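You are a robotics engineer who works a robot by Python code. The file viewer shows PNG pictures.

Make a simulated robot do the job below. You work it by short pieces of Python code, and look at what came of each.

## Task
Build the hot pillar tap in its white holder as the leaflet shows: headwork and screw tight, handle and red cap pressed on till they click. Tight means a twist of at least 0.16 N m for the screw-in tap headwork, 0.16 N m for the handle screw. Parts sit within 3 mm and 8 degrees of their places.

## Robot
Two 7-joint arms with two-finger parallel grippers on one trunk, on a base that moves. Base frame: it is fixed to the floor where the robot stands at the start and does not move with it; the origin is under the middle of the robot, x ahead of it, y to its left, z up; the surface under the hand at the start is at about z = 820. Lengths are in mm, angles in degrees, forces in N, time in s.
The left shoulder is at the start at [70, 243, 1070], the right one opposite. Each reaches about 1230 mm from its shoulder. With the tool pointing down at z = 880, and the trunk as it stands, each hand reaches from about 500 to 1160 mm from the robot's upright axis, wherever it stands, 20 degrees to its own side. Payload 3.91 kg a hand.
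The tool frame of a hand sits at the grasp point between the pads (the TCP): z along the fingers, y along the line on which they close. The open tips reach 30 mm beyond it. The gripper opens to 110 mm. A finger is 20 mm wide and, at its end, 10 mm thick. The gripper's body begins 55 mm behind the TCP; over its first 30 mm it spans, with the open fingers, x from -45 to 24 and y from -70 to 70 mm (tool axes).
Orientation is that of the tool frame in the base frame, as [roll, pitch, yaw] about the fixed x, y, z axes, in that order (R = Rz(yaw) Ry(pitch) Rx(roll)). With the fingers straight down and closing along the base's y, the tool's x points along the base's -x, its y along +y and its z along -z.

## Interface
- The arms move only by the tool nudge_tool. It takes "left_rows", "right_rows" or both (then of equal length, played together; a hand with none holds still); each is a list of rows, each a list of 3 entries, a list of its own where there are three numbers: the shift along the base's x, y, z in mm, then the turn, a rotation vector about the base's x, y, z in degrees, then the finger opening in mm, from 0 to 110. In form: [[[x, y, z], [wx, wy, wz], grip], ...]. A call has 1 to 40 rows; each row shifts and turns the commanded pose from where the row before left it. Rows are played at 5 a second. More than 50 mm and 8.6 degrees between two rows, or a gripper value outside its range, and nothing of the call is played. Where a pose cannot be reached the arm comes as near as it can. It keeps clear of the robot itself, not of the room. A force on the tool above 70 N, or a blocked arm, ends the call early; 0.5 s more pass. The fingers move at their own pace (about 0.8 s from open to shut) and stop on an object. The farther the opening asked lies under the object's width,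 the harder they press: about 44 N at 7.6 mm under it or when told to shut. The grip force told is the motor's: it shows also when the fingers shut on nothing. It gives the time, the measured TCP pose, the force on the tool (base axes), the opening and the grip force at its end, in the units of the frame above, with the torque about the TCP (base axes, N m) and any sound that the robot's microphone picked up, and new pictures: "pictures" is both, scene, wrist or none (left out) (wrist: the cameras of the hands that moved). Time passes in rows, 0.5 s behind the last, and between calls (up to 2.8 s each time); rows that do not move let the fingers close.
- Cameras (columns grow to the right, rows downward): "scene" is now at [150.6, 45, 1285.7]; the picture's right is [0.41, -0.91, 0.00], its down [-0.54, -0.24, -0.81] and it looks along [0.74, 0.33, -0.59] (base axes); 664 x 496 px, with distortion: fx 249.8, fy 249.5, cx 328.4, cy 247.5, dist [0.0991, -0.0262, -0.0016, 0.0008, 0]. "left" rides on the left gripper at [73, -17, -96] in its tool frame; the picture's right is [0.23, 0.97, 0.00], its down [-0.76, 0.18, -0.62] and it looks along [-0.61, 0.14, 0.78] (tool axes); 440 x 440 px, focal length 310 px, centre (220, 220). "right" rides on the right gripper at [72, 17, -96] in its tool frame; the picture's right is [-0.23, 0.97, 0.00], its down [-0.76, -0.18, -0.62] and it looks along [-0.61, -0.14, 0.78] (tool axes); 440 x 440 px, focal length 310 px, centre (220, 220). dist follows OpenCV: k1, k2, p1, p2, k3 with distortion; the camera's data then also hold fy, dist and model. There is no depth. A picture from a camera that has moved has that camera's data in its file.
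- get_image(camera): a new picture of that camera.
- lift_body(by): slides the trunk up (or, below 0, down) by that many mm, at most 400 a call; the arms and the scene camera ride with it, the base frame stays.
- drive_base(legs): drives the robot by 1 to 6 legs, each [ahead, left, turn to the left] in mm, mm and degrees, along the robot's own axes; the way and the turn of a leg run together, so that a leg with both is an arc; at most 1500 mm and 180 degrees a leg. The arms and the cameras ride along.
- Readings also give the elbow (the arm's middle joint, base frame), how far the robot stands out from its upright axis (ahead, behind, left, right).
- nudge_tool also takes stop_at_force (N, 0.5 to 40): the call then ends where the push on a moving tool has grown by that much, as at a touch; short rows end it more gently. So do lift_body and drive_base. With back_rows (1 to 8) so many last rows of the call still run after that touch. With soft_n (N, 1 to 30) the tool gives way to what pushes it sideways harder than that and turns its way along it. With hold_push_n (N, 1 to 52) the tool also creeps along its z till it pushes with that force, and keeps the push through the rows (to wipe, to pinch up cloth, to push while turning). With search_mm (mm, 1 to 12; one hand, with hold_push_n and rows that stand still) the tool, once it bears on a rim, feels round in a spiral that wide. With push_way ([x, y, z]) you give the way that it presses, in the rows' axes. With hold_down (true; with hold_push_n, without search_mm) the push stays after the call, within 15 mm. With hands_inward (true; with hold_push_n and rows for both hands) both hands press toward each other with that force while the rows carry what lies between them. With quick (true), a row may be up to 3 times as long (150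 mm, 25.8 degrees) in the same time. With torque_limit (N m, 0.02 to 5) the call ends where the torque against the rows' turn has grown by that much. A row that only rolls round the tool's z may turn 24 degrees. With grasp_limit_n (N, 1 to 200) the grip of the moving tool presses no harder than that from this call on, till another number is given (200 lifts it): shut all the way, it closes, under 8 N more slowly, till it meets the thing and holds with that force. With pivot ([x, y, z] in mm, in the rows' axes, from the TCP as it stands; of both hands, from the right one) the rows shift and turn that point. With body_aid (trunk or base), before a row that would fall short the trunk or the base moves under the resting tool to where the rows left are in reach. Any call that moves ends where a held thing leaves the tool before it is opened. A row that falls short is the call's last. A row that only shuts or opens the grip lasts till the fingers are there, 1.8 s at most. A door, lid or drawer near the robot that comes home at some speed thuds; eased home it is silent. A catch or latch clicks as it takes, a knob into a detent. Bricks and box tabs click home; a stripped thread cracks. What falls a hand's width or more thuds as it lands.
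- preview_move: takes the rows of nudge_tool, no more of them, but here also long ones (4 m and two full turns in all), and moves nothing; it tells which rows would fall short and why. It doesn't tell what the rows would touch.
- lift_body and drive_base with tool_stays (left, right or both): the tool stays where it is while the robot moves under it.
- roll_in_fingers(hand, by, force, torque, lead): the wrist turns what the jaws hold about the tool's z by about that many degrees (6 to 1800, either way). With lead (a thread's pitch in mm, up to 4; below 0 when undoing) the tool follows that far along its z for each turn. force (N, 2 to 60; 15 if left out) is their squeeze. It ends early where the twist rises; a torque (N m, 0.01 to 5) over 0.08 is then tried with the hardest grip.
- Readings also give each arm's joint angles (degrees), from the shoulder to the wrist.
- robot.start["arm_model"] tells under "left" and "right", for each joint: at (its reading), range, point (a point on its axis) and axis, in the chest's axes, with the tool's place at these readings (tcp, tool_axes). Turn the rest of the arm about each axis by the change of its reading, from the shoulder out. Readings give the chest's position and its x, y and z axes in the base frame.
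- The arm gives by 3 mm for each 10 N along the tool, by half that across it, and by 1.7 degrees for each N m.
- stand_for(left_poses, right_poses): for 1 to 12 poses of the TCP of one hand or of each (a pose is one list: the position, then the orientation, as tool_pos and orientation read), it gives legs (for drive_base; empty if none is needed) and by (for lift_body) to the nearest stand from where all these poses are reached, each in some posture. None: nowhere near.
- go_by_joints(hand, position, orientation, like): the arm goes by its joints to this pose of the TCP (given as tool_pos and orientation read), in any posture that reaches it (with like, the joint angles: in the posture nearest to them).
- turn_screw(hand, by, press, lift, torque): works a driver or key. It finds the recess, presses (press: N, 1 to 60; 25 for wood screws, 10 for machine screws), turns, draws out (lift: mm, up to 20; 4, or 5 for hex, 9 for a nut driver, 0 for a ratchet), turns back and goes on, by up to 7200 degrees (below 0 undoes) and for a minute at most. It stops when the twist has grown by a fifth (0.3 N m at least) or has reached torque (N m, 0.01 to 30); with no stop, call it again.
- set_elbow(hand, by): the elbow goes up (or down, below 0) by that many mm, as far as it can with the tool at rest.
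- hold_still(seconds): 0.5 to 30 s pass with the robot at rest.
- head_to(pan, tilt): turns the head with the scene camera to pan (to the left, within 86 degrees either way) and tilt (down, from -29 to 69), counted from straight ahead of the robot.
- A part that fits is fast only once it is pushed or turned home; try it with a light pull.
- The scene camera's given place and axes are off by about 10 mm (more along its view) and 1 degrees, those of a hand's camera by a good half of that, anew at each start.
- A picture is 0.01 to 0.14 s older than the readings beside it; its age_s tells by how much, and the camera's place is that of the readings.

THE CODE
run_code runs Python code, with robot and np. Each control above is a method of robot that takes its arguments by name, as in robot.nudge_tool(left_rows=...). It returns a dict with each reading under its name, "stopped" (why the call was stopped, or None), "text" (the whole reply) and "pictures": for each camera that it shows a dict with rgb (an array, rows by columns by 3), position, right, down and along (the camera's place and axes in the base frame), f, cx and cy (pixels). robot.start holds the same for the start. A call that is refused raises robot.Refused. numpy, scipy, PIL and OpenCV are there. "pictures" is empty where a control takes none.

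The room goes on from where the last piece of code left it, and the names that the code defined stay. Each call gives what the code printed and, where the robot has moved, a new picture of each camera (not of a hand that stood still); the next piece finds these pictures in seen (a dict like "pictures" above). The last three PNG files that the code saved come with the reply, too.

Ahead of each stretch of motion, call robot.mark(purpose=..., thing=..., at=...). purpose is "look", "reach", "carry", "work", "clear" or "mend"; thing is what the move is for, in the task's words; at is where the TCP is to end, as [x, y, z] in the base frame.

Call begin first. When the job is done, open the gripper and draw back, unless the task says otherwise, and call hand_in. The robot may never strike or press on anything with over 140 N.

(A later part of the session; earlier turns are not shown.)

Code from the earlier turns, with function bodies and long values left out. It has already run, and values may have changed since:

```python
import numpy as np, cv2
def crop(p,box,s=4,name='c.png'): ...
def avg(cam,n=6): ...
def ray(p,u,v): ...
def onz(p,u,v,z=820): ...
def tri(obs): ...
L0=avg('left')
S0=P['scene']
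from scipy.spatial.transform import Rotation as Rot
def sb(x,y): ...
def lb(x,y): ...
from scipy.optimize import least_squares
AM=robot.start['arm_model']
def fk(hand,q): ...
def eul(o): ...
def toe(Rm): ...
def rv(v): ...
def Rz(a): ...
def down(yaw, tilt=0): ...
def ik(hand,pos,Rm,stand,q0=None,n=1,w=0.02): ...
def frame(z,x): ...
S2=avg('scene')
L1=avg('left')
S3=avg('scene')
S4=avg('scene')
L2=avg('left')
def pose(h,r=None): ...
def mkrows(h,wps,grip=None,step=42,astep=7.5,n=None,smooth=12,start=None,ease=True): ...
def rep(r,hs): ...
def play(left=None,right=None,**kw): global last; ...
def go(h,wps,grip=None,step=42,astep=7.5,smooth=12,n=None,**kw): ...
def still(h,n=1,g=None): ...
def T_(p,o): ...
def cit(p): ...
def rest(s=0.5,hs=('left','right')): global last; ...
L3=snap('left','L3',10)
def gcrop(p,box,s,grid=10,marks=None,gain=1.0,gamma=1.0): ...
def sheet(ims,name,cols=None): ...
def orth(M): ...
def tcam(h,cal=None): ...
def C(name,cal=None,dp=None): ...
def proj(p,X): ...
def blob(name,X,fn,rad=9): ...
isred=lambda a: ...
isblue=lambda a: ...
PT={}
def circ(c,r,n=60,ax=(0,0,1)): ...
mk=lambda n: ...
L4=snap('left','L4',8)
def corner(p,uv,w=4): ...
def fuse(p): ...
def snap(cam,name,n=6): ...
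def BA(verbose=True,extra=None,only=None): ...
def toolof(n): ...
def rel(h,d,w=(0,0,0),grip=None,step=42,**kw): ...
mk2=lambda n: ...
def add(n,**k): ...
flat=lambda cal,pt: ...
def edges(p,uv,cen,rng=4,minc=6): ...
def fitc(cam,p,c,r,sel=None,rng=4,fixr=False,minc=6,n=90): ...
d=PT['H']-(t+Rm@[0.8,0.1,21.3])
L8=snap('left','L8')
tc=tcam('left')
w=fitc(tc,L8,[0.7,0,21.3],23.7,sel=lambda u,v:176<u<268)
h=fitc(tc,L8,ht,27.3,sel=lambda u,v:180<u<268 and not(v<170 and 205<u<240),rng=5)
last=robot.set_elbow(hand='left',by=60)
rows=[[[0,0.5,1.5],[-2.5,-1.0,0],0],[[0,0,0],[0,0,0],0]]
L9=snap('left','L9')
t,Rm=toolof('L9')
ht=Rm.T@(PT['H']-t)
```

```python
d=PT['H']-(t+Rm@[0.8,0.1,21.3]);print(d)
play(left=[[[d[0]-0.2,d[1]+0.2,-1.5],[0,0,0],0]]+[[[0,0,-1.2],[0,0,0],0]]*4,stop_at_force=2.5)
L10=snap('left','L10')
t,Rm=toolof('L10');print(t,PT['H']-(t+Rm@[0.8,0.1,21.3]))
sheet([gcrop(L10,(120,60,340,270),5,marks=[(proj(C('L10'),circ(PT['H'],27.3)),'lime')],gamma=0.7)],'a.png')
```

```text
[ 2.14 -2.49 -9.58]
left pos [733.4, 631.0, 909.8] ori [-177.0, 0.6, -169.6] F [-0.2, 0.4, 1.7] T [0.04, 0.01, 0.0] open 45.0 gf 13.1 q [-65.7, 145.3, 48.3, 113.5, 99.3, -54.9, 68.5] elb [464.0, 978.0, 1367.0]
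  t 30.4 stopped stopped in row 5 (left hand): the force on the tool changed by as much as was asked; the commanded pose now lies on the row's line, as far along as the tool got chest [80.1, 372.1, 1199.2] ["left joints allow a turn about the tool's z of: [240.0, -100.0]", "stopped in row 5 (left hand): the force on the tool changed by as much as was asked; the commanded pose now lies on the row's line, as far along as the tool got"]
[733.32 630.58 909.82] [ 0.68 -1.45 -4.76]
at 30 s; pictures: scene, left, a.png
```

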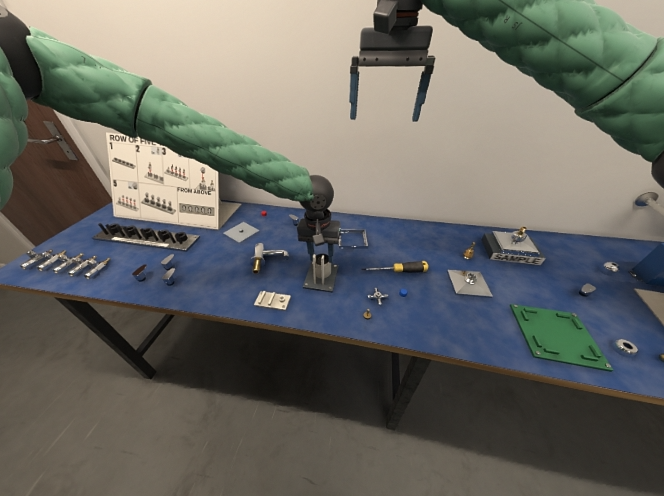

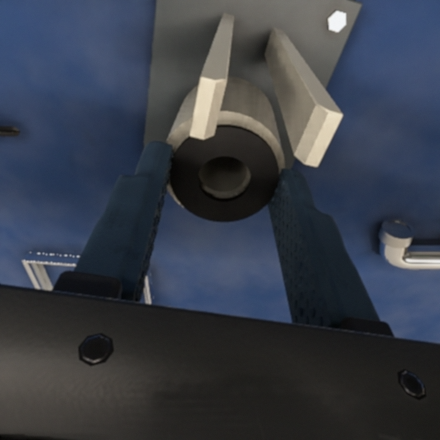

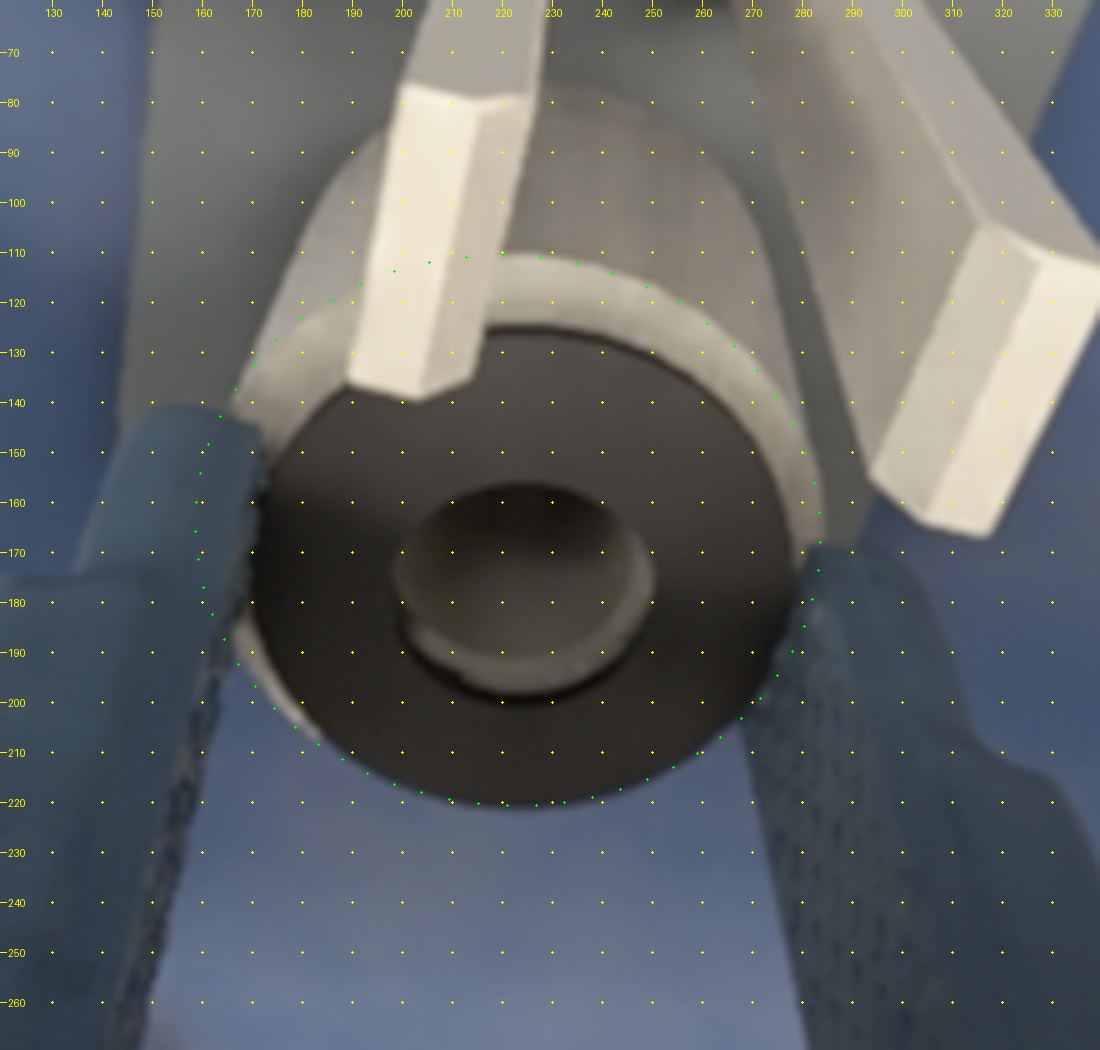

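```python
play(left=[[[0.2,-0.9,0.4],[0,0,0],0],[[0,0,0],[0,0,0],0],[[0,0,0],[0,0,0],54]])
robot.mark(purpose="clear", thing="black base washer", at=[728,645,990])
go('left',[([733,632,950],None),([728,645,992],None)],grip=54,step=35)
L11=snap('left','L11')
c=C('L11')
w=fitc(c,L11,PT['H']+[0,0,1.5],23.3,rng=6);h=fitc(c,L11,PT['H'],27.3,rng=3);wi=fitc(c,L11,w[0],11,rng=4,minc=3)
print(w[:3],h[:3],wi[:3])
sheet([gcrop(L11,(120,40,290,200),7,marks=[(w[3],'red'),(h[3],'lime'),(wi[3],'red')],gamma=0.7)],'a.png')
```

```text
left pos [733.2, 628.4, 909.9] ori [-177.1, 0.5, -169.5] F [-1.1, -0.9, 1.4] T [0.06, 0.01, 0.03] open 54.3 gf 0.0 q [-65.7, 145.5, 48.3, 113.4, 99.4, -54.9, 68.6] elb [460.9, 975.0, 1368.7]
  t 31.3 stopped None chest [80.1, 371.9, 1199.3] ['left_mean force: [-0.36, 0.54, 1.95]', 'right_mean force: [-0.2, 0.43, 0.02]', "left joints allow a turn about the tool's z of: [240.0, -100.0]"]
left pos [729.9, 644.1, 989.0] ori [-177.0, 0.5, -169.6] F [0.2, 0.2, 1.0] T [0.01, 0.0, -0.01] open 54.3 gf 0.2 q [-59.3, 142.5, 49.9, 115.0, 105.4, -59.7, 64.8] elb [427.1, 990.3, 1405.8]
  t 32.6 stopped None chest [80.1, 372.3, 1199.2] ["left joints allow a turn about the tool's z of: [230.0, -110.0]"]
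(array([733.23, 628.25, 885.28]), 23.06, 0.14) (array([733.73, 628.95, 883.78]), 27.2, 0.01) (array([733.16, 627.95, 885.28]), 10.87, 0.2)
at 33 s; pictures: scene, left, a.png
```

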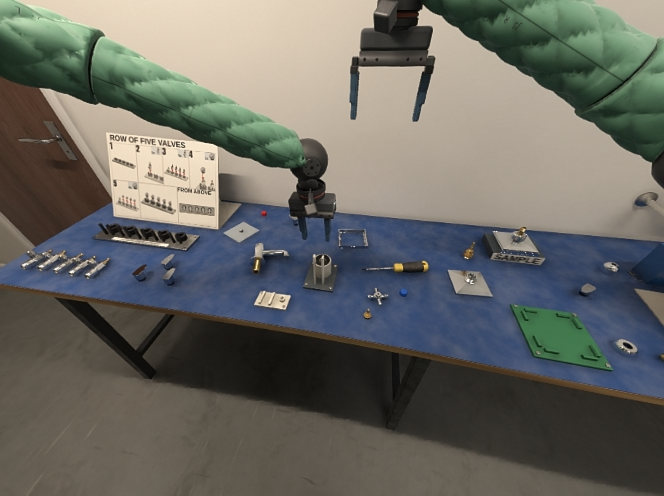

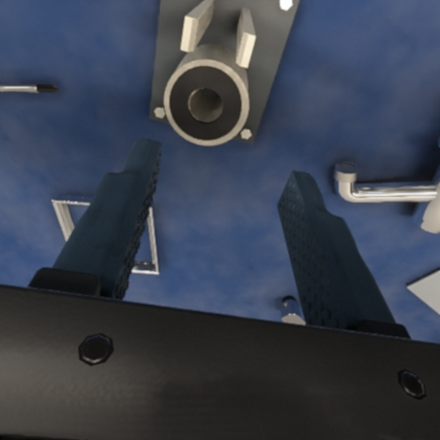

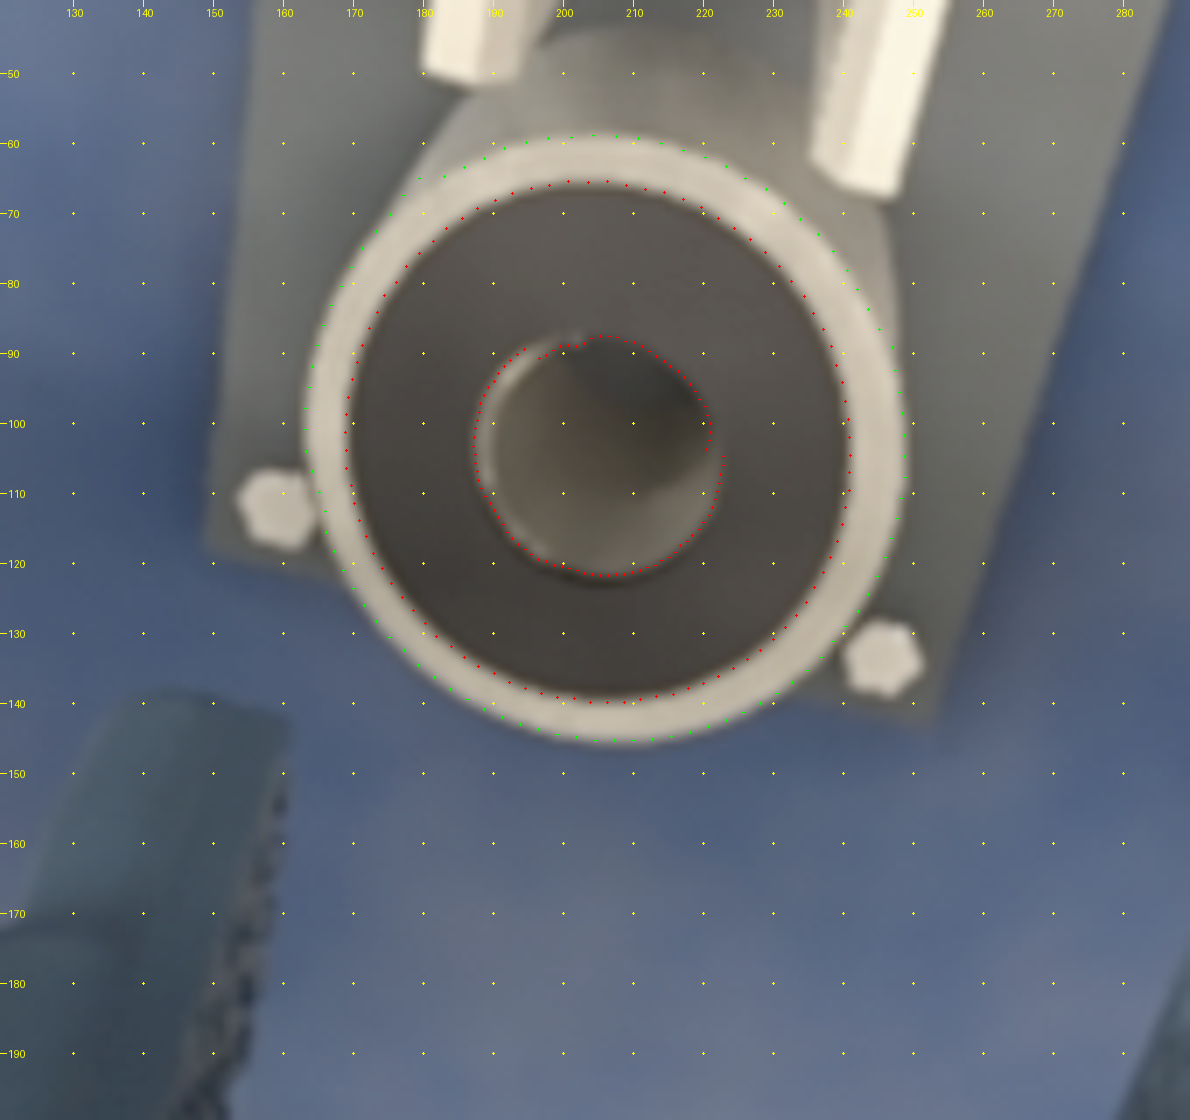

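```python
add('L11',H=tuple(proj(c,h[0])[0]),b4=(159.2,112.3),b3=(245.7,133.7),qR2=(179.5,49.8),qL2=(247.8,68.3))
add('L7',qR1=(226.5,42.3),qR2=(217,89),qL1=(327.7,69.5),qL2=(310,112.5))
add('L8',qR1=(195.8,88.8),qR2=(184.8,147.5),qL1=(337.8,123),qL2=(313,175.2),b2=(323,24.5))
add('L9',qR1=(191.2,74.5),qR2=(182,130.7),qL1=(325.8,110),qL2=(303.3,161))
add('L10',qR1=(200,76),qR2=(189,136),qL2=(317.3,167.5),b2=(337.2,21))
sheet([gcrop(L3,(160,190,300,310),8),gcrop(L11,(320,130,440,250),4)],'a.png')
sheet([gcrop(L1,(275,160,345,228),8),gcrop(L2,(68,112,128,190),7),gcrop(S4,(243,236,298,282),10),gcrop(S0,(172,192,227,228),11)],'b.png',2)
sheet([gcrop(S3,(352,214,402,248),11),gcrop(S2,(128,303,188,345),10),gcrop(L4,(240,250,320,330),7),gcrop(L0,(285,215,360,270),8)],'c.png',2)
```

```text
at 33 s; pictures: a.png, b.png, c.png
```

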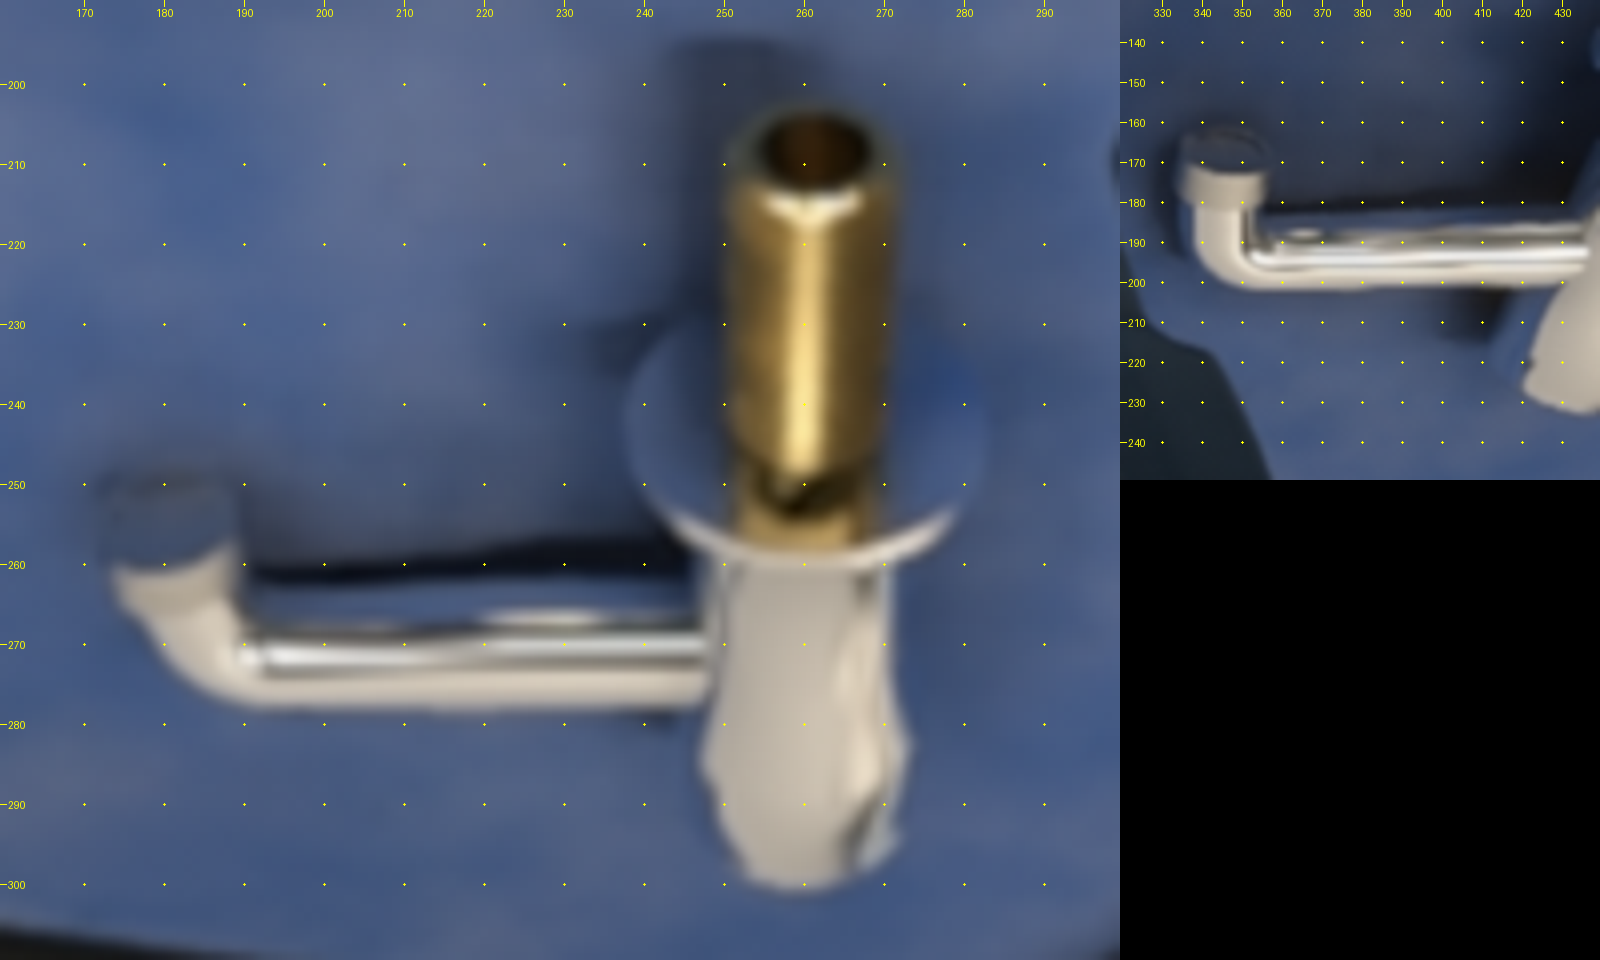

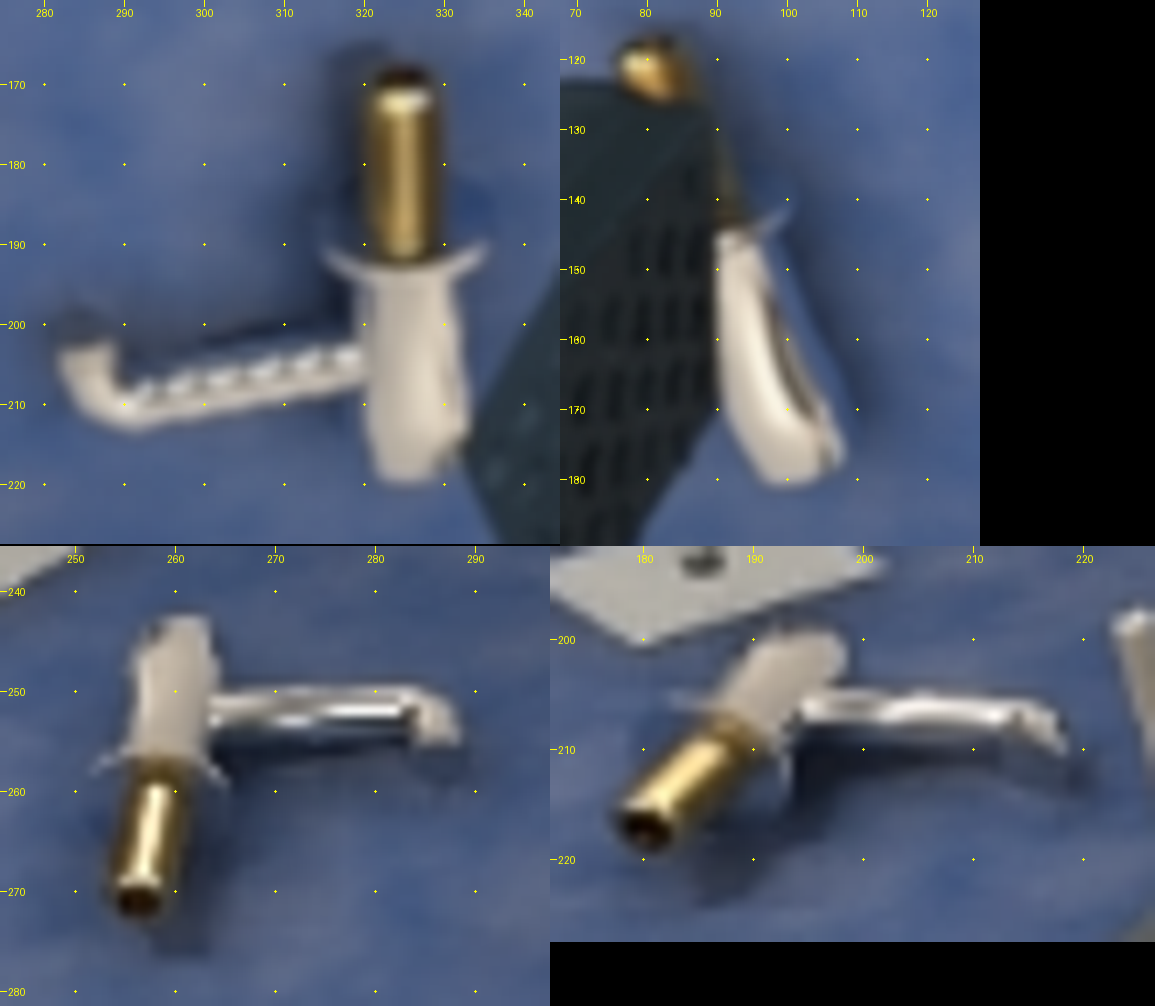

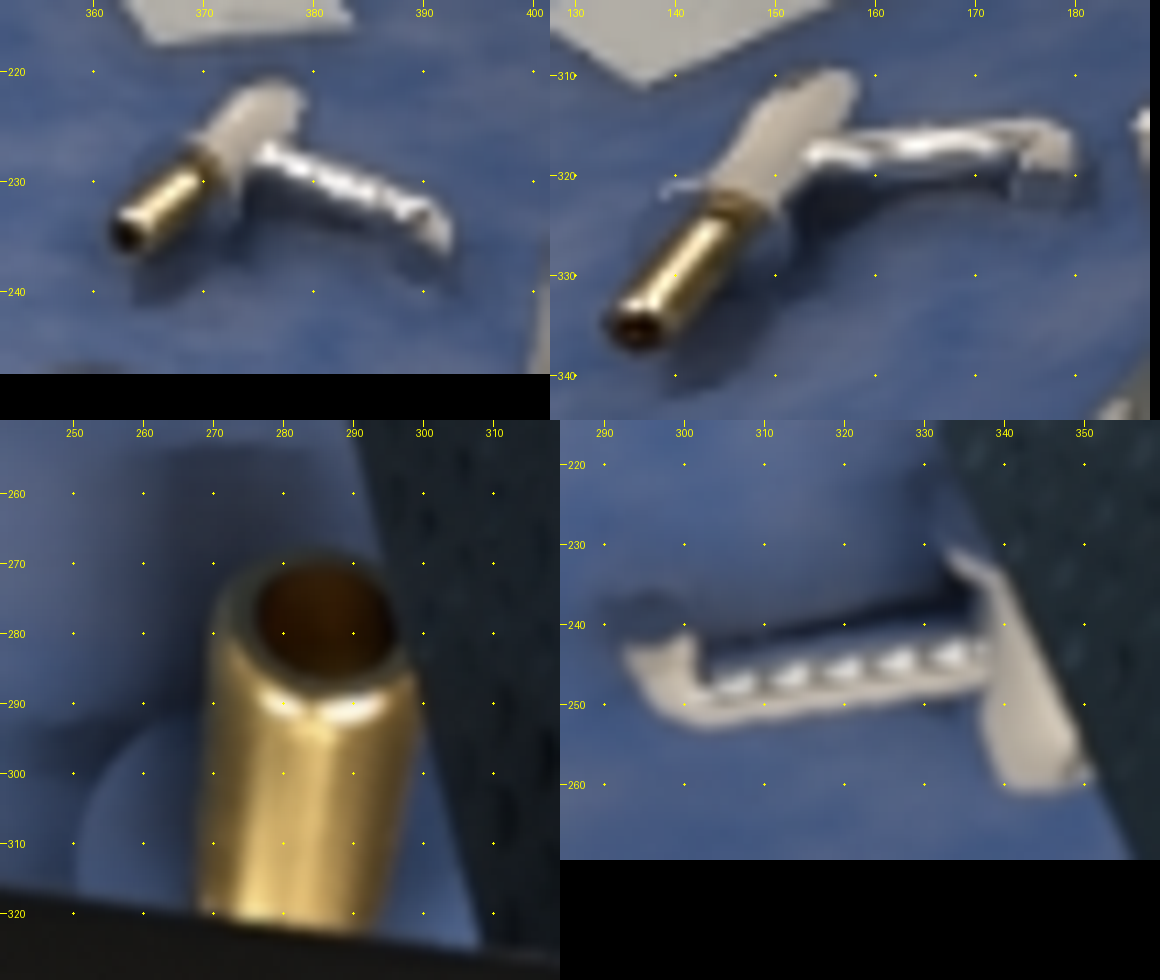

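```python
for n,uv in dict(L3=(261.3,208.4),L4=(286,278),L1=(324.9,169),S4=(256.3,271),S0=(180.2,216.9),S3=(362.9,235),S2=(136.2,335.3)).items(): add(n,T=uv)
for n,uv in dict(L3=(180.5,254.7),L11=(345,167),S4=(286,257.2),L0=(296.5,240)).items(): add(n,N=uv)
import time;t0=time.time()
BA(extra=flat);print(time.time()-t0)
print(tri([(C('L3'),260.3,242.5),(C('L1'),325.3,187.3),(C('S4'),258.5,260)]))
print(tri([(C('L3'),259.5,300.7),(C('L1'),325,220),(C('S4'),261,242.3),(C('L2'),100,181)]))
```

```text
L0 rms 0.39 [-0.08 -0.05  0.02 -0.03  0.04 -0.01] {}
L1 rms 0.33 [ 0.07  0.03 -0.11  0.    0.02  0.  ] {}
L2 rms 0.32 [ 0.37 -0.15  0.03 -0.03 -0.04  0.03] {}
L3 rms 0.27 [-0.07  0.43  0.09 -0.    0.05 -0.01] {}
S4 rms 0.19 [-0.25 -0.05 -0.17 -0.04  0.04 -0.01] {}
S0 rms 0.22 [-0.06 -0.05 -0.04 -0.05 -0.01  0.01] {}
S2 rms 0.12 [ 0.15  0.02  0.18 -0.01 -0.08  0.02] {}
S3 rms 0.16 [-0.05  0.19 -0.22 -0.02  0.04  0.03] {}
S1 rms 0.23 [-0.02 -0.17  0.28  0.07 -0.03 -0.04] {}
L4 rms 0.16 [-0.23 -1.08 -0.34  0.    0.02 -0.02] {}
L5 rms 0.17 [-0.25  0.46  0.02  0.01 -0.03 -0.06] {}
R2 rms 0.11 [-0.12  0.04  0.02  0.01  0.02  0.01] {}
L6 rms 0.4 [-0.06 -0.17  0.1   0.   -0.01  0.08] {'W': array([-1.2, -0.5])}
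L7 rms 0.18 [ 0.37  0.72  0.46  0.03  0.05 -0.  ] {}
L11 rms 0.29 [-0.24 -0.47  0.6   0.06 -0.04 -0.06] {}
L8 rms 0.13 [-0.01 -0.14 -0.12 -0.04 -0.01  0.01] {}
L9 rms 0.1 [ 0.03  0.45 -0.52 -0.01 -0.01  0.01] {}
L10 rms 0.11 [ 0.36 -0.16 -0.25  0.04 -0.04 -0.  ] {}
fin [[0.1, -0.0], [0.6, -0.1], [0.2, -0.4], [-1.0, 1.4], [-0.3, -0.0], [0.5, 0.0], [0.4, -1.0], [0.1, -0.1], [-0.3, 0.8], [-0.0, 0.0], [-0.2, 0.2], [0.3, 0.2], [-0.5, 0.0], [0.3, -0.9], [-0.2, -0.0], [-0.1, 0.3]]
left [-3.78 -1.31  3.48 -0.32 -0.53 -0.02] +- [0.53 0.29 2.55 0.1  0.12 0.09]
right [-3.01 -7.38 -0.8  -0.1   0.38 -0.15] +- [0.57 0.57 2.55 0.17 0.2  0.17]
scene [ 2.33 -0.25 11.06  0.02 -0.14 -0.34] +- [2.44 3.04 2.33 0.18 0.17 0.13]
odo [ 0.03 -0.23  0.02] +- [1.04 0.95 0.11]
fin [ 9.59 24.73  1.31] +- [0.15 2.57 0.24]
f [ 0.64 -0.31] +- [0.8  1.46]
A [570.   669.53 829.2 ] +- [0.54 0.41 2.65]
B [553.75 759.61 829.21] +- [0.54 0.49 2.66]
C [602.41 768.57 829.16] +- [0.63 0.51 2.66]
D [618.5  678.   829.22] +- [0.63 0.39 2.66]
H [733.93 628.53 883.12] +- [0.71 0.42 2.74]
N [749.72 764.17 835.65] +- [0.98 0.74 2.86]
Sc [594.85 692.57 842.56] +- [0.69 0.38 2.74]
T [646.68 809.73 851.76] +- [1.13 0.96 2.89]
W [582.65 734.82 842.06] +- [0.66 0.45 2.73]
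b1 [680.04 581.79 836.64] +- [0.77 0.6  2.63]
b2 [667.04 653.   836.69] +- [0.53 0.38 2.62]
b3 [758.03 669.69 836.59] +- [0.73 0.55 2.65]
b4 [770.67 598.51 836.7 ] +- [0.73 0.49 2.64]
blue [743.29 381.18 828.98] +- [1.38 0.77 2.9 ]
pL [685.92 632.59 941.14] +- [0.56 0.51 2.71]
pR [690.08 608.02 940.7 ] +- [0.58 0.39 2.71]
qL1 [679.72 633.58 940.15] +- [0.55 0.62 2.81]
qL2 [691.76 635.8  940.49] +- [0.58 0.5  2.68]
qR1 [684.71 605.05 940.79] +- [0.6  0.35 2.81]
qR2 [696.51 607.2  941.14] +- [0.66 0.35 2.74]
red [956.88 977.74 833.92] +- [2.06 1.41 3.25]
1.5450682640075684
(array([683.91, 826.56, 856.89]), [1.75, 0.41, 2.07])
(array([765.77, 867.88, 856.27]), [2.34, 2.35, 0.17, 0.72])
at 33 s; pictures: none, as the robot has not moved
```

```python
c3=C('L3');T=PT['T'];N=PT['N']
for z in (846,848,850):
    F=onz(c3,260.3,242.5,z);u=(F-T);print(F,np.linalg.norm(u),u/np.linalg.norm(u),np.linalg.norm(onz(c3,237.5,242,z)-onz(c3,283.2,243,z)))
def bodymarks(cam,F,u,s,prof,sp):
    m=[(proj(cam,circ(F+u*h,r,40,u)),col) for h,r,col in prof]
    m.append((proj(cam,[F+u*sp[0]+s*x for x in np.linspace(0,sp[1],30)]+[F+u*x+s*sp[1] for x in np.linspace(sp[0],sp[2],10)]),'yellow'))
    return m
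F=onz(c3,260.3,242.5,848);u=(F-T)/np.linalg.norm(F-T);s=(N-F)-u*((N-F)@u);print((N-F)@u,np.linalg.norm(s));sl=np.linalg.norm(s);s/=sl;print(u,s)
prof=[(-np.linalg.norm(F-T),10,'red'),(0,23,'red'),(20,12.5,'lime'),(55,15.5,'cyan'),(75,14,'red')]
sp=(36,sl,(N-F)@u)
bm=lambda n:bodymarks(C(n),F,u,s,prof,sp)
sheet([gcrop(L3,(160,190,300,310),6,marks=bm('L3')),gcrop(L11,(320,130,440,250),5,marks=bm('L11')),gcrop(L1,(275,160,345,228),9,marks=bm('L1')),gcrop(L2,(68,112,128,190),7,marks=bm('L2'))],'a.png',2)
sheet([gcrop(S4,(243,236,298,282),10,marks=bm('S4')),gcrop(S0,(172,192,227,228),11,marks=bm('S0'))],'b.png')
```

```text
[690.42 832.49 846.  ] 49.641352791500545 [ 0.88  0.46 -0.12] 47.727266941653724
[688.83 831.4  848.  ] 47.54242816831563 [ 0.89  0.46 -0.08] 47.32145175064368
[687.24 830.31 850.  ] 45.516277158494525 [ 0.89  0.45 -0.04] 46.91563655963368
24.317270330992294 88.24970489806775
[ 0.89  0.46 -0.08] [ 0.45 -0.89 -0.12]
at 33 s; pictures: a.png, b.png
```

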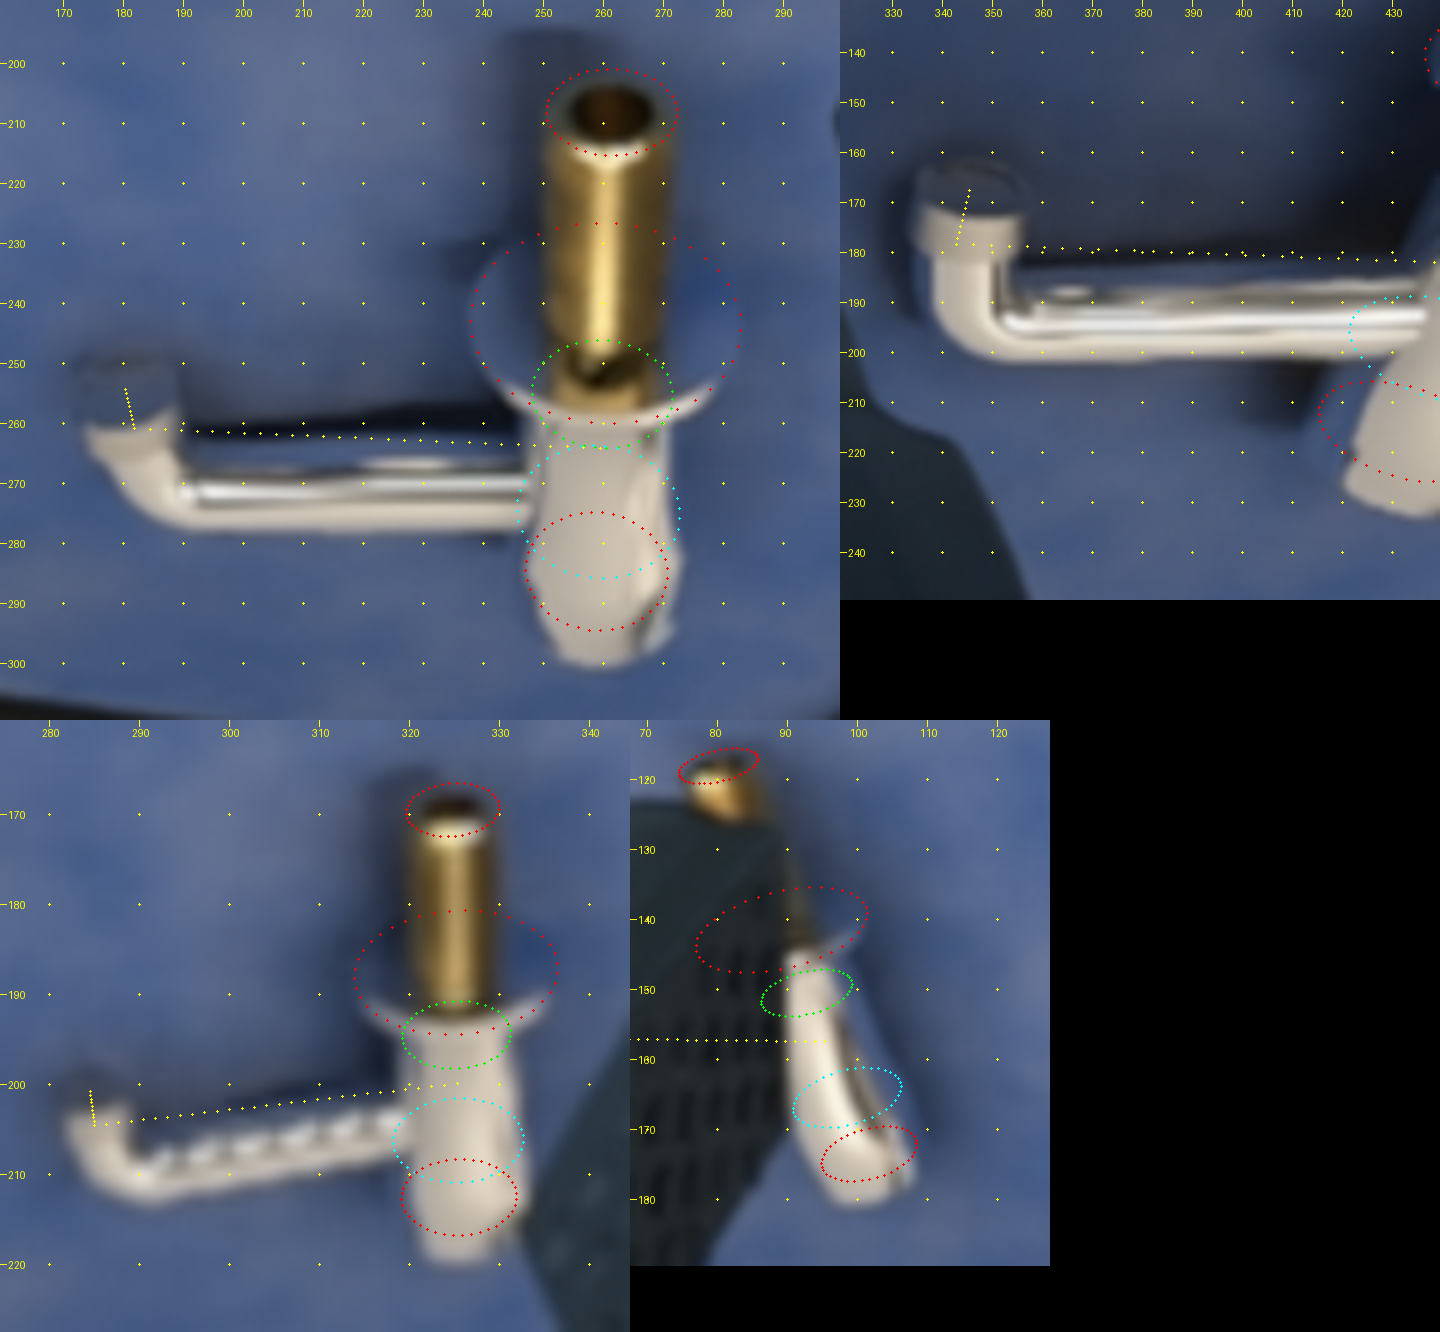

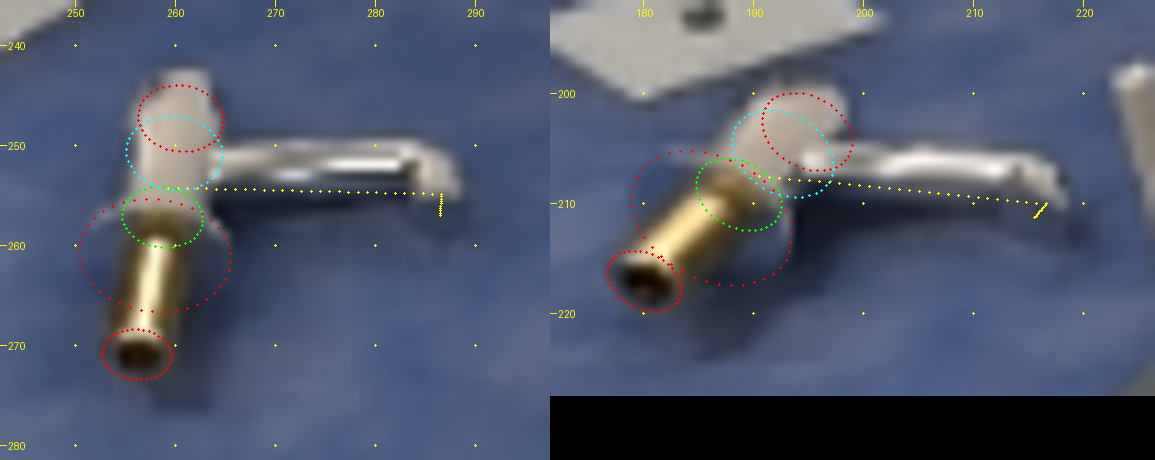

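```python
ST=(70,365.5,10.5,1199.3)
def fkw(h,q):
    Cc=np.array(last['chest axes']).T;p,Rr,pts=fk(h,q);return Cc@p+last['chest position'],Cc@Rr,pts@Cc.T+last['chest position']
q0=np.array(last['left_joint angles'])
G=F+u*75;print(G)
for like in ([69,59,-76,106,79,-89,63],[90,59,-100,106,85,-80,63],[45,55,-50,106,70,-100,63]):
    q1=ik('left',[745,860,1000],down(27),ST,q0=like,w=0.0001);print(q1)
    for a in np.linspace(0,1,9):
        p,Rr,pts=fkw('left',q0+(q1[0]-q0)*a);print('   ',p.round(0),Rr[:,2],pts[3].round(0))
```

```text
[755.33 865.58 842.08]
(array([ 73.,  58., -70., 105.,  83., -98.,  61.]), 0.0, 17.0, array([ 314., 1106., 1123.]))
    [723. 640. 996.] [ 0.02 -0.04 -1.  ] [ 431.  993. 1407.]
    [ 714.  838. 1070.] [ 0.1   0.12 -0.99] [ 300. 1051. 1456.]
    [ 652.  995. 1114.] [ 0.11  0.19 -0.98] [ 172. 1095. 1448.]
    [ 580. 1095. 1105.] [ 0.1   0.16 -0.98] [  73. 1127. 1387.]
    [ 539. 1132. 1055.] [ 0.09  0.06 -0.99] [  24. 1147. 1295.]
    [ 549. 1113.  993.] [ 0.07 -0.05 -1.  ] [  35. 1157. 1198.]
    [ 602. 1049.  953.] [ 0.04 -0.13 -0.99] [ 101. 1155. 1123.]
    [676. 958. 952.] [ 0.   -0.12 -0.99] [ 203. 1139. 1094.]
    [744. 859. 989.] [-0.01  0.   -1.  ] [ 317. 1108. 1120.]
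(array([ 92.,  60., -94., 105.,  91., -88.,  62.]), 0.0, 27.0, array([ 313., 1112., 1211.]))
    [723. 640. 996.] [ 0.02 -0.04 -1.  ] [ 431.  993. 1407.]
    [ 710.  851. 1074.] [ 0.1   0.13 -0.99] [ 291. 1049. 1467.]
    [ 638. 1014. 1117.] [ 0.12  0.18 -0.98] [ 153. 1091. 1460.]
    [ 561. 1110. 1100.] [ 0.12  0.12 -0.99] [  50. 1122. 1396.]
    [ 526. 1136. 1039.] [ 0.13 -0.01 -0.99] [   6. 1144. 1299.]
    [ 549. 1101.  975.] [ 0.12 -0.14 -0.98] [  29. 1156. 1206.]
    [ 612. 1026.  942.] [ 0.07 -0.21 -0.97] [ 106. 1158. 1147.]
    [683. 938. 951.] [ 0.02 -0.17 -0.98] [ 211. 1146. 1146.]
    [741. 865. 995.] [-0.02 -0.   -1.  ] [ 312. 1116. 1208.]
(array([  54.,   50.,  -42.,  105.,   72., -113.,   58.]), 0.0, 2.0, array([ 327., 1067., 1008.]))
    [723. 640. 996.] [ 0.02 -0.04 -1.  ] [ 431.  993. 1407.]
    [ 717.  830. 1069.] [ 0.1   0.12 -0.99] [ 305. 1057. 1442.]
    [ 661.  983. 1113.] [ 0.11  0.2  -0.97] [ 182. 1105. 1424.]
    [ 593. 1084. 1110.] [ 0.09  0.19 -0.98] [  87. 1137. 1358.]
    [ 548. 1130. 1067.] [ 0.07  0.12 -0.99] [  38. 1154. 1261.]
    [ 549. 1121. 1008.] [ 0.04  0.03 -1.  ] [  44. 1156. 1155.]
    [ 596. 1066.  965.] [ 0.02 -0.05 -1.  ] [ 105. 1143. 1064.]
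    [670. 974. 960.] [-0.01 -0.07 -1.  ] [ 207. 1114. 1011.]
    [746. 858. 998.] [-0.01  0.   -1.  ] [ 331. 1068. 1007.]
at 33 s; pictures: none, as the robot has not moved
```

```python
YH=10.3
Sg=Rz(YH)@[-1,0,0]
B0=np.column_stack([s,np.cross(u,s),u]);B1=np.column_stack([Sg,np.cross([0,0,1],Sg),[0,0,1]])
def ikm(hand,pos,Rm,stand,q0):
    x,y,h,z=stand
    Cc=Rz(h)@np.array(robot.start['chest axes']).T; c=np.array([x,y,z])+Rz(h)@np.array([7,3.7,0])
    pl=Cc.T@(np.array(pos)+[-7,-5,6]-c); Rl=Cc.T@Rm
    rg=np.array(AM[hand]['range']); mid=rg.mean(1); hw=(rg[:,1]-rg[:,0])/2
    def f(q):
        p,Rr,_=fk(hand,q)
        return np.r_[(p-pl),Rot.from_matrix(Rr@Rl.T).as_rotvec()*300, 1.5*np.exp(-(hw-abs(q-mid))/10)]
    s_=least_squares(f,np.clip(q0,rg[:,0]+1,rg[:,1]-1),bounds=(rg[:,0],rg[:,1]),max_nfev=200)
    p,Rr,pts=fk(hand,s_.x)
    return s_.x.round(0),round(float(np.linalg.norm(s_.fun[:6])),1),round(float(np.min(hw-abs(s_.x-mid))),1),(Cc@pts[3]+c).round(0)
for z in (1199,1130,1070):
    st=ST[:3]+(z,);print(z)
    for lean in (0,15):
        Rg=down(27.2,-4.6-lean);Rp=B1@B0.T@Rg
        print(' pick',lean,*ikm('left',[755,865,853],Rg,st,q0));print(' place',*ikm('left',[732,639,961],Rp,st,[-50,130,20,110,100,-40,-60]),Rp[:,2])
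    for n,p,Rm in [('red',[957,978,855],down(20)),('screw',[595,693,864],down(10)),('top',[734,628,1050],down(10)),('drv',[734,628,1200],down(10))]:
        print(' ',n,*ikm('left',p,Rm,st,q0))
    for n,p,Rm in [('jumper',[630,460,865],down(45)),('head',[975,205,870],down(10)),('shroud',[1055,-170,860],down(0)),('top',[734,628,990],down(30)),('drv',[734,628,1200],down(30))]:
        print('  R',n,*ikm('right',p,Rm,st,last['right_joint angles']))
```

```text
1199
 pick 0 [-61. 140.  28. 100. 116. -50.  52.] 0.0 5.0 [ 415. 1015. 1378.]
 place [-66. 121.  50. 119. 164. -33. -90.] 168.3 0.0 [ 292. 1111. 1300.] [ 0.06 -1.   -0.  ]
 pick 15 [-64. 143.  28.  92. 133. -61.  39.] 0.0 2.1 [ 441.  999. 1364.]
 place [-66. 125.  48. 116. 164. -34. -91.] 99.7 0.0 [ 326. 1094. 1313.] [ 0.06 -0.96 -0.26]
  red [-66. 147.  26.  73. 131. -48.  24.] 60.2 0.0 [ 472.  972. 1357.]
  screw [-59. 139.  33. 129.  88. -49.  77.] 0.0 6.9 [ 406. 1017. 1391.]
  top [-59. 143.  56. 113. 108. -69.  65.] 0.0 4.2 [ 427.  986. 1416.]
  drv [-54. 141.  67. 109. 116. -82.  62.] 0.0 6.4 [ 395.  994. 1446.]
  R jumper [  90.   32. -107.  123. -100.   76. -122.] 0.0 20.6 [ 699.  -23. 1190.]
  R head [  90.   47. -104.   88.  -90.   76. -139.] 0.0 33.4 [ 637. -155. 1189.]
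  R shroud [  80.   59.  -91.   61.  -90.   79. -168.] 0.0 4.5 [ 561. -245. 1147.]
  R top [ 102.   15. -105.  100.  -80.   76. -117.] 0.0 37.5 [ 715.  136. 1300.]
  R drv [ 122.   13. -107.   96.  -60.   79. -125.] 0.0 35.7 [ 652.  134. 1470.]
1130
 pick 0 [-57. 137.  32. 101. 116. -57.  53.] 0.0 9.4 [ 381. 1032. 1328.]
 place [-66. 119.  56. 119. 164. -35. -85.] 147.8 0.0 [ 281. 1115. 1230.] [ 0.06 -1.   -0.  ]
 pick 15 [-60. 140.  32.  94. 131. -68.  42.] 0.0 6.3 [ 409. 1016. 1318.]
 place [-66. 123.  54. 115. 164. -37. -87.] 77.9 0.0 [ 312. 1101. 1241.] [ 0.06 -0.96 -0.26]
  red [-66. 147.  31.  69. 130. -57.  23.] 29.2 0.0 [ 473.  970. 1290.]
  screw [-54. 135.  38. 130.  94. -55.  72.] 0.0 11.5 [ 365. 1036. 1342.]
  top [-56. 141.  61. 112. 112. -75.  63.] 0.0 5.6 [ 409.  992. 1362.]
  drv [-53. 141.  72. 106. 119. -89.  61.] 0.0 6.3 [ 388.  992. 1389.]
  R jumper [  98.   32. -107.  125.  -92.   76. -122.] 0.0 18.9 [ 696.  -24. 1186.]
  R head [  96.   48. -106.   90.  -86.   78. -139.] 0.0 33.4 [ 633. -159. 1163.]
  R shroud [  85.   61.  -91.   63.  -90.   84. -167.] 0.0 5.2 [ 556. -252. 1106.]
  R top [ 109.   14. -106.   99.  -74.   77. -119.] 0.0 37.4 [ 700.  134. 1291.]
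  R drv [ 127.   13. -108.   92.  -54.   82. -129.] 0.0 33.4 [ 623.  136. 1447.]
1070
 pick 0 [-53. 134.  35. 102. 116. -63.  53.] 0.0 12.6 [ 355. 1043. 1281.]
 place [-66. 119.  61. 119. 164. -36. -80.] 132.9 0.0 [ 275. 1118. 1171.] [ 0.06 -1.   -0.  ]
 pick 15 [-57. 137.  35.  94. 131. -74.  44.] 0.0 9.4 [ 385. 1027. 1272.]
 place [-66. 122.  59. 115. 164. -40. -82.] 62.5 0.0 [ 303. 1105. 1181.] [ 0.06 -0.96 -0.26]
  red [-66. 147.  36.  65. 128. -66.  23.] 8.0 0.0 [ 474.  968. 1233.]
  screw [-50. 133.  42. 131. 100. -61.  69.] 0.0 12.9 [ 333. 1049. 1295.]
  top [-55. 141.  65. 110. 115. -80.  62.] 0.0 6.2 [ 398.  994. 1313.]
  drv [-51. 141.  75. 102. 121. -94.  60.] 0.0 5.6 [ 386.  985. 1341.]
  R jumper [ 105.   32. -107.  126.  -85.   76. -123.] 0.0 18.3 [ 686.  -27. 1182.]
  R head [ 102.   48. -108.   90.  -82.   81. -139.] 0.0 32.9 [ 628. -160. 1141.]
  R shroud [  90.   61.  -92.   64.  -89.   88. -167.] 0.0 5.4 [ 554. -255. 1070.]
  R top [ 114.   14. -106.   98.  -68.   77. -121.] 0.0 37.1 [ 682.  133. 1280.]
  R drv [ 132.   12. -109.   88.  -49.   84. -132.] 0.0 30.7 [ 596.  141. 1421.]
at 33 s; pictures: none, as the robot has not moved
```

```python
def ike(hand,pos,Rm,stand,q0,ez):
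    x,y,h,z=stand
    Cc=Rz(h)@np.array(robot.start['chest axes']).T; c=np.array([x,y,z])+Rz(h)@np.array([7,3.7,0])
    pl=Cc.T@(np.array(pos)+[-7,-5,6]-c); Rl=Cc.T@Rm
    rg=np.array(AM[hand]['range']); mid=rg.mean(1); hw=(rg[:,1]-rg[:,0])/2
    def f(q):
        p,Rr,pts=fk(hand,q)
        return np.r_[(p-pl),Rot.from_matrix(Rr@Rl.T).as_rotvec()*300,0.1*((Cc@pts[3]+c)[2]-ez)]
    s_=least_squares(f,np.array(q0,float),max_nfev=200)
    p,Rr,pts=fk(hand,s_.x)
    return s_.x.round(0),round(float(np.linalg.norm(s_.fun[:6])),1),round(float(np.min(hw-abs(s_.x-mid))),1),(Cc@pts[3]+c).round(0)
for lean in (0,20,35,45):
    Rg=down(27.2,-4.6-lean);Rp=B1@B0.T@Rg
    for ez in (900,1000,1100,1200):
        a=ike('left',[755,865,853],Rg,ST,[69,59,-76,106,79,-89,63],ez);b=ike('left',[732,639,961],Rp,ST,[50,55,-60,111,140,-50,-60],ez)
        print(lean,ez,'pick',a[0],a[2],'place',b[0],b[2],b[3])
```

```text
0 900 pick [  39.   43.  -33.  100.   60. -113.   50.] 2.4 place [ 35.  47. -41. 105. 141. -58. -78.] 22.9 [ 265. 1035.  900.]
0 1000 pick [  52.   52.  -55.  100.   73. -100.   56.] 15.3 place [ 51.  55. -65. 105. 159. -51. -93.] 4.9 [ 286. 1082. 1000.]
0 1100 pick [ 71.  57. -81. 100.  83. -87.  59.] 27.7 place [  72.   57.  -93.  105.  179.  -49. -109.] -14.7 [ 318. 1100. 1100.]
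0 1200 pick [  92.   56. -109.  100.   92.  -75.   59.] 37.7 place [  93.   54. -120.  105.  199.  -51. -126.] -34.9 [ 359. 1089. 1200.]
20 900 pick [  42.   39.  -33.   89.   72. -125.   51.] -10.0 place [ 37.  45. -37. 108. 117. -67. -60.] 35.9 [ 282. 1027.  900.]
20 1000 pick [  55.   48.  -57.   89.   87. -111.   54.] 4.4 place [ 51.  54. -58. 108. 130. -55. -68.] 33.9 [ 292. 1080. 1000.]
20 1100 pick [ 73.  53. -83.  89.  99. -98.  53.] 17.2 place [ 71.  58. -84. 108. 146. -47. -80.] 18.0 [ 312. 1103. 1100.]
20 1200 pick [  92.   51. -112.   89.  112.  -85.   50.] 29.5 place [  92.   56. -112.  108.  166.  -42.  -97.] -2.0 [ 340. 1099. 1200.]
35 900 pick [  44.   36.  -33.   81.   82. -133.   54.] -18.5 place [ 39.  43. -35. 110. 102. -77. -50.] 33.8 [ 305. 1016.  900.]
35 1000 pick [  57.   46.  -59.   81.   98. -119.   54.] -3.6 place [ 52.  52. -56. 110. 113. -64. -54.] 33.8 [ 310. 1072. 1000.]
35 1100 pick [  75.   49.  -87.   81.  111. -106.   50.] 9.0 place [ 71.  57. -80. 110. 124. -53. -61.] 33.8 [ 322. 1098. 1100.]
35 1200 pick [  92.   47. -116.   81.  125.  -94.   44.] 20.6 place [  92.   56. -106.  110.  139.  -44.  -72.] 24.8 [ 342. 1099. 1200.]
45 900 pick [  45.   34.  -34.   75.   89. -139.   57.] -23.7 place [ 41.  41. -35. 111.  94. -85. -45.] 30.0 [ 325. 1005.  900.]
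45 1000 pick [  59.   44.  -61.   75.  106. -124.   55.] -8.7 place [ 54.  50. -55. 111. 103. -71. -47.] 32.6 [ 326. 1064. 1000.]
45 1100 pick [  75.   47.  -90.   75.  119. -112.   49.] 3.5 place [ 71.  55. -78. 111. 113. -59. -51.] 32.6 [ 335. 1092. 1100.]
45 1200 pick [  93.   43. -120.   75.  133. -101.   41.] 14.3 place [  91.   55. -103.  111.  124.  -48.  -58.] 32.6 [ 350. 1094. 1200.]
at 33 s; pictures: none, as the robot has not moved
```

```python
Rg=down(27.2,-4.6-20);Gp=F+u*77
pre=Gp-Rg[:,2]*(11+75);print(pre)
p0=fkw('left',q0)[0]
for B in ([520,850,1020],[560,900,1020],[520,950,1020],[560,1000,1020],[620,950,1020],[680,900,1020]):
    q1=ike('left',B,down(22,-10),ST,[69,70,-76,125,79,-89,63],1130)
    PP=np.array([fkw('left',q0+(q1[0]-q0)*a)[0] for a in np.linspace(0,1,30)])
    e=PP[-1]-PP[0];tt=np.clip((PP-PP[0])@e/(e@e),0,1);dev=np.linalg.norm(PP-PP[0]-np.outer(tt,e),axis=1).max()
    print(B,q1[0],q1[2],'dev',round(dev),'len',round(np.linalg.norm(np.diff(PP,axis=0),axis=1).sum()+np.linalg.norm(pre-B)),'minz',PP[:,2].min().round(0),'maxy',PP[:,1].max().round(0))
```

```text
[788.94 882.86 920.11]
[520, 850, 1020] [  57.   75.  -52.  130.   97. -104.   65.] 10.8 dev 179 len 982 minz 996.0 maxy 1009.0
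[560, 900, 1020] [  58.   75.  -53.  122.   95. -105.   58.] 9.7 dev 173 len 977 minz 996.0 maxy 1051.0
[520, 950, 1020] [  38.   80.  -32.  123.   95. -106.   52.] 8.8 dev 125 len 927 minz 996.0 maxy 1034.0
[560, 1000, 1020] [  47.   78.  -40.  114.   93. -107.   45.] 7.9 dev 127 len 985 minz 996.0 maxy 1091.0
[620, 950, 1020] [  64.   72.  -57.  112.   93. -106.   51.] 8.6 dev 195 len 1010 minz 996.0 maxy 1103.0
[680, 900, 1020] [  71.   64.  -65.  108.   93. -106.   55.] 9.1 dev 271 len 1045 minz 990.0 maxy 1112.0
at 33 s; pictures: none, as the robot has not moved
```

```python
robot.mark(purpose="reach", thing="tap body", at=[float(x) for x in Gp-Rg[:,2]*11])
B=[545,930,1020];RB=down(22,-5)
q1=ike('left',B,RB,ST,[69,70,-76,125,79,-89,63],1140);print(q1)
last=robot.go_by_joints(hand='left',position=B,orientation=[float(x) for x in toe(RB)],like=[float(x) for x in q1[0]]);rep(last,['left'])
L12=snap('left','L12')
rows=mkrows('left',[([735,862,965],down(27.2,-20))],grip=50)
print(robot.preview_move(left_rows=rows)['text'])
```

```text
(array([  51.,   79.,  -45.,  124.,   92., -102.,   54.]), 0.0, 13.2, array([ 112., 1155., 1140.]))
left pos [545.2, 931.4, 1019.1] ori [-179.7, -5.1, -157.9] F [0.1, 0.0, 0.9] T [0.03, 0.0, -0.01] open 54.3 gf 0.0 q [49.9, 78.7, -43.9, 124.0, 91.4, -102.1, 54.2] elb [112.8, 1156.7, 1132.7]
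  t 40.1 stopped None chest [77.5, 373.7, 1198.3] []
every row is in reach
at 40 s; pictures: scene, left
```

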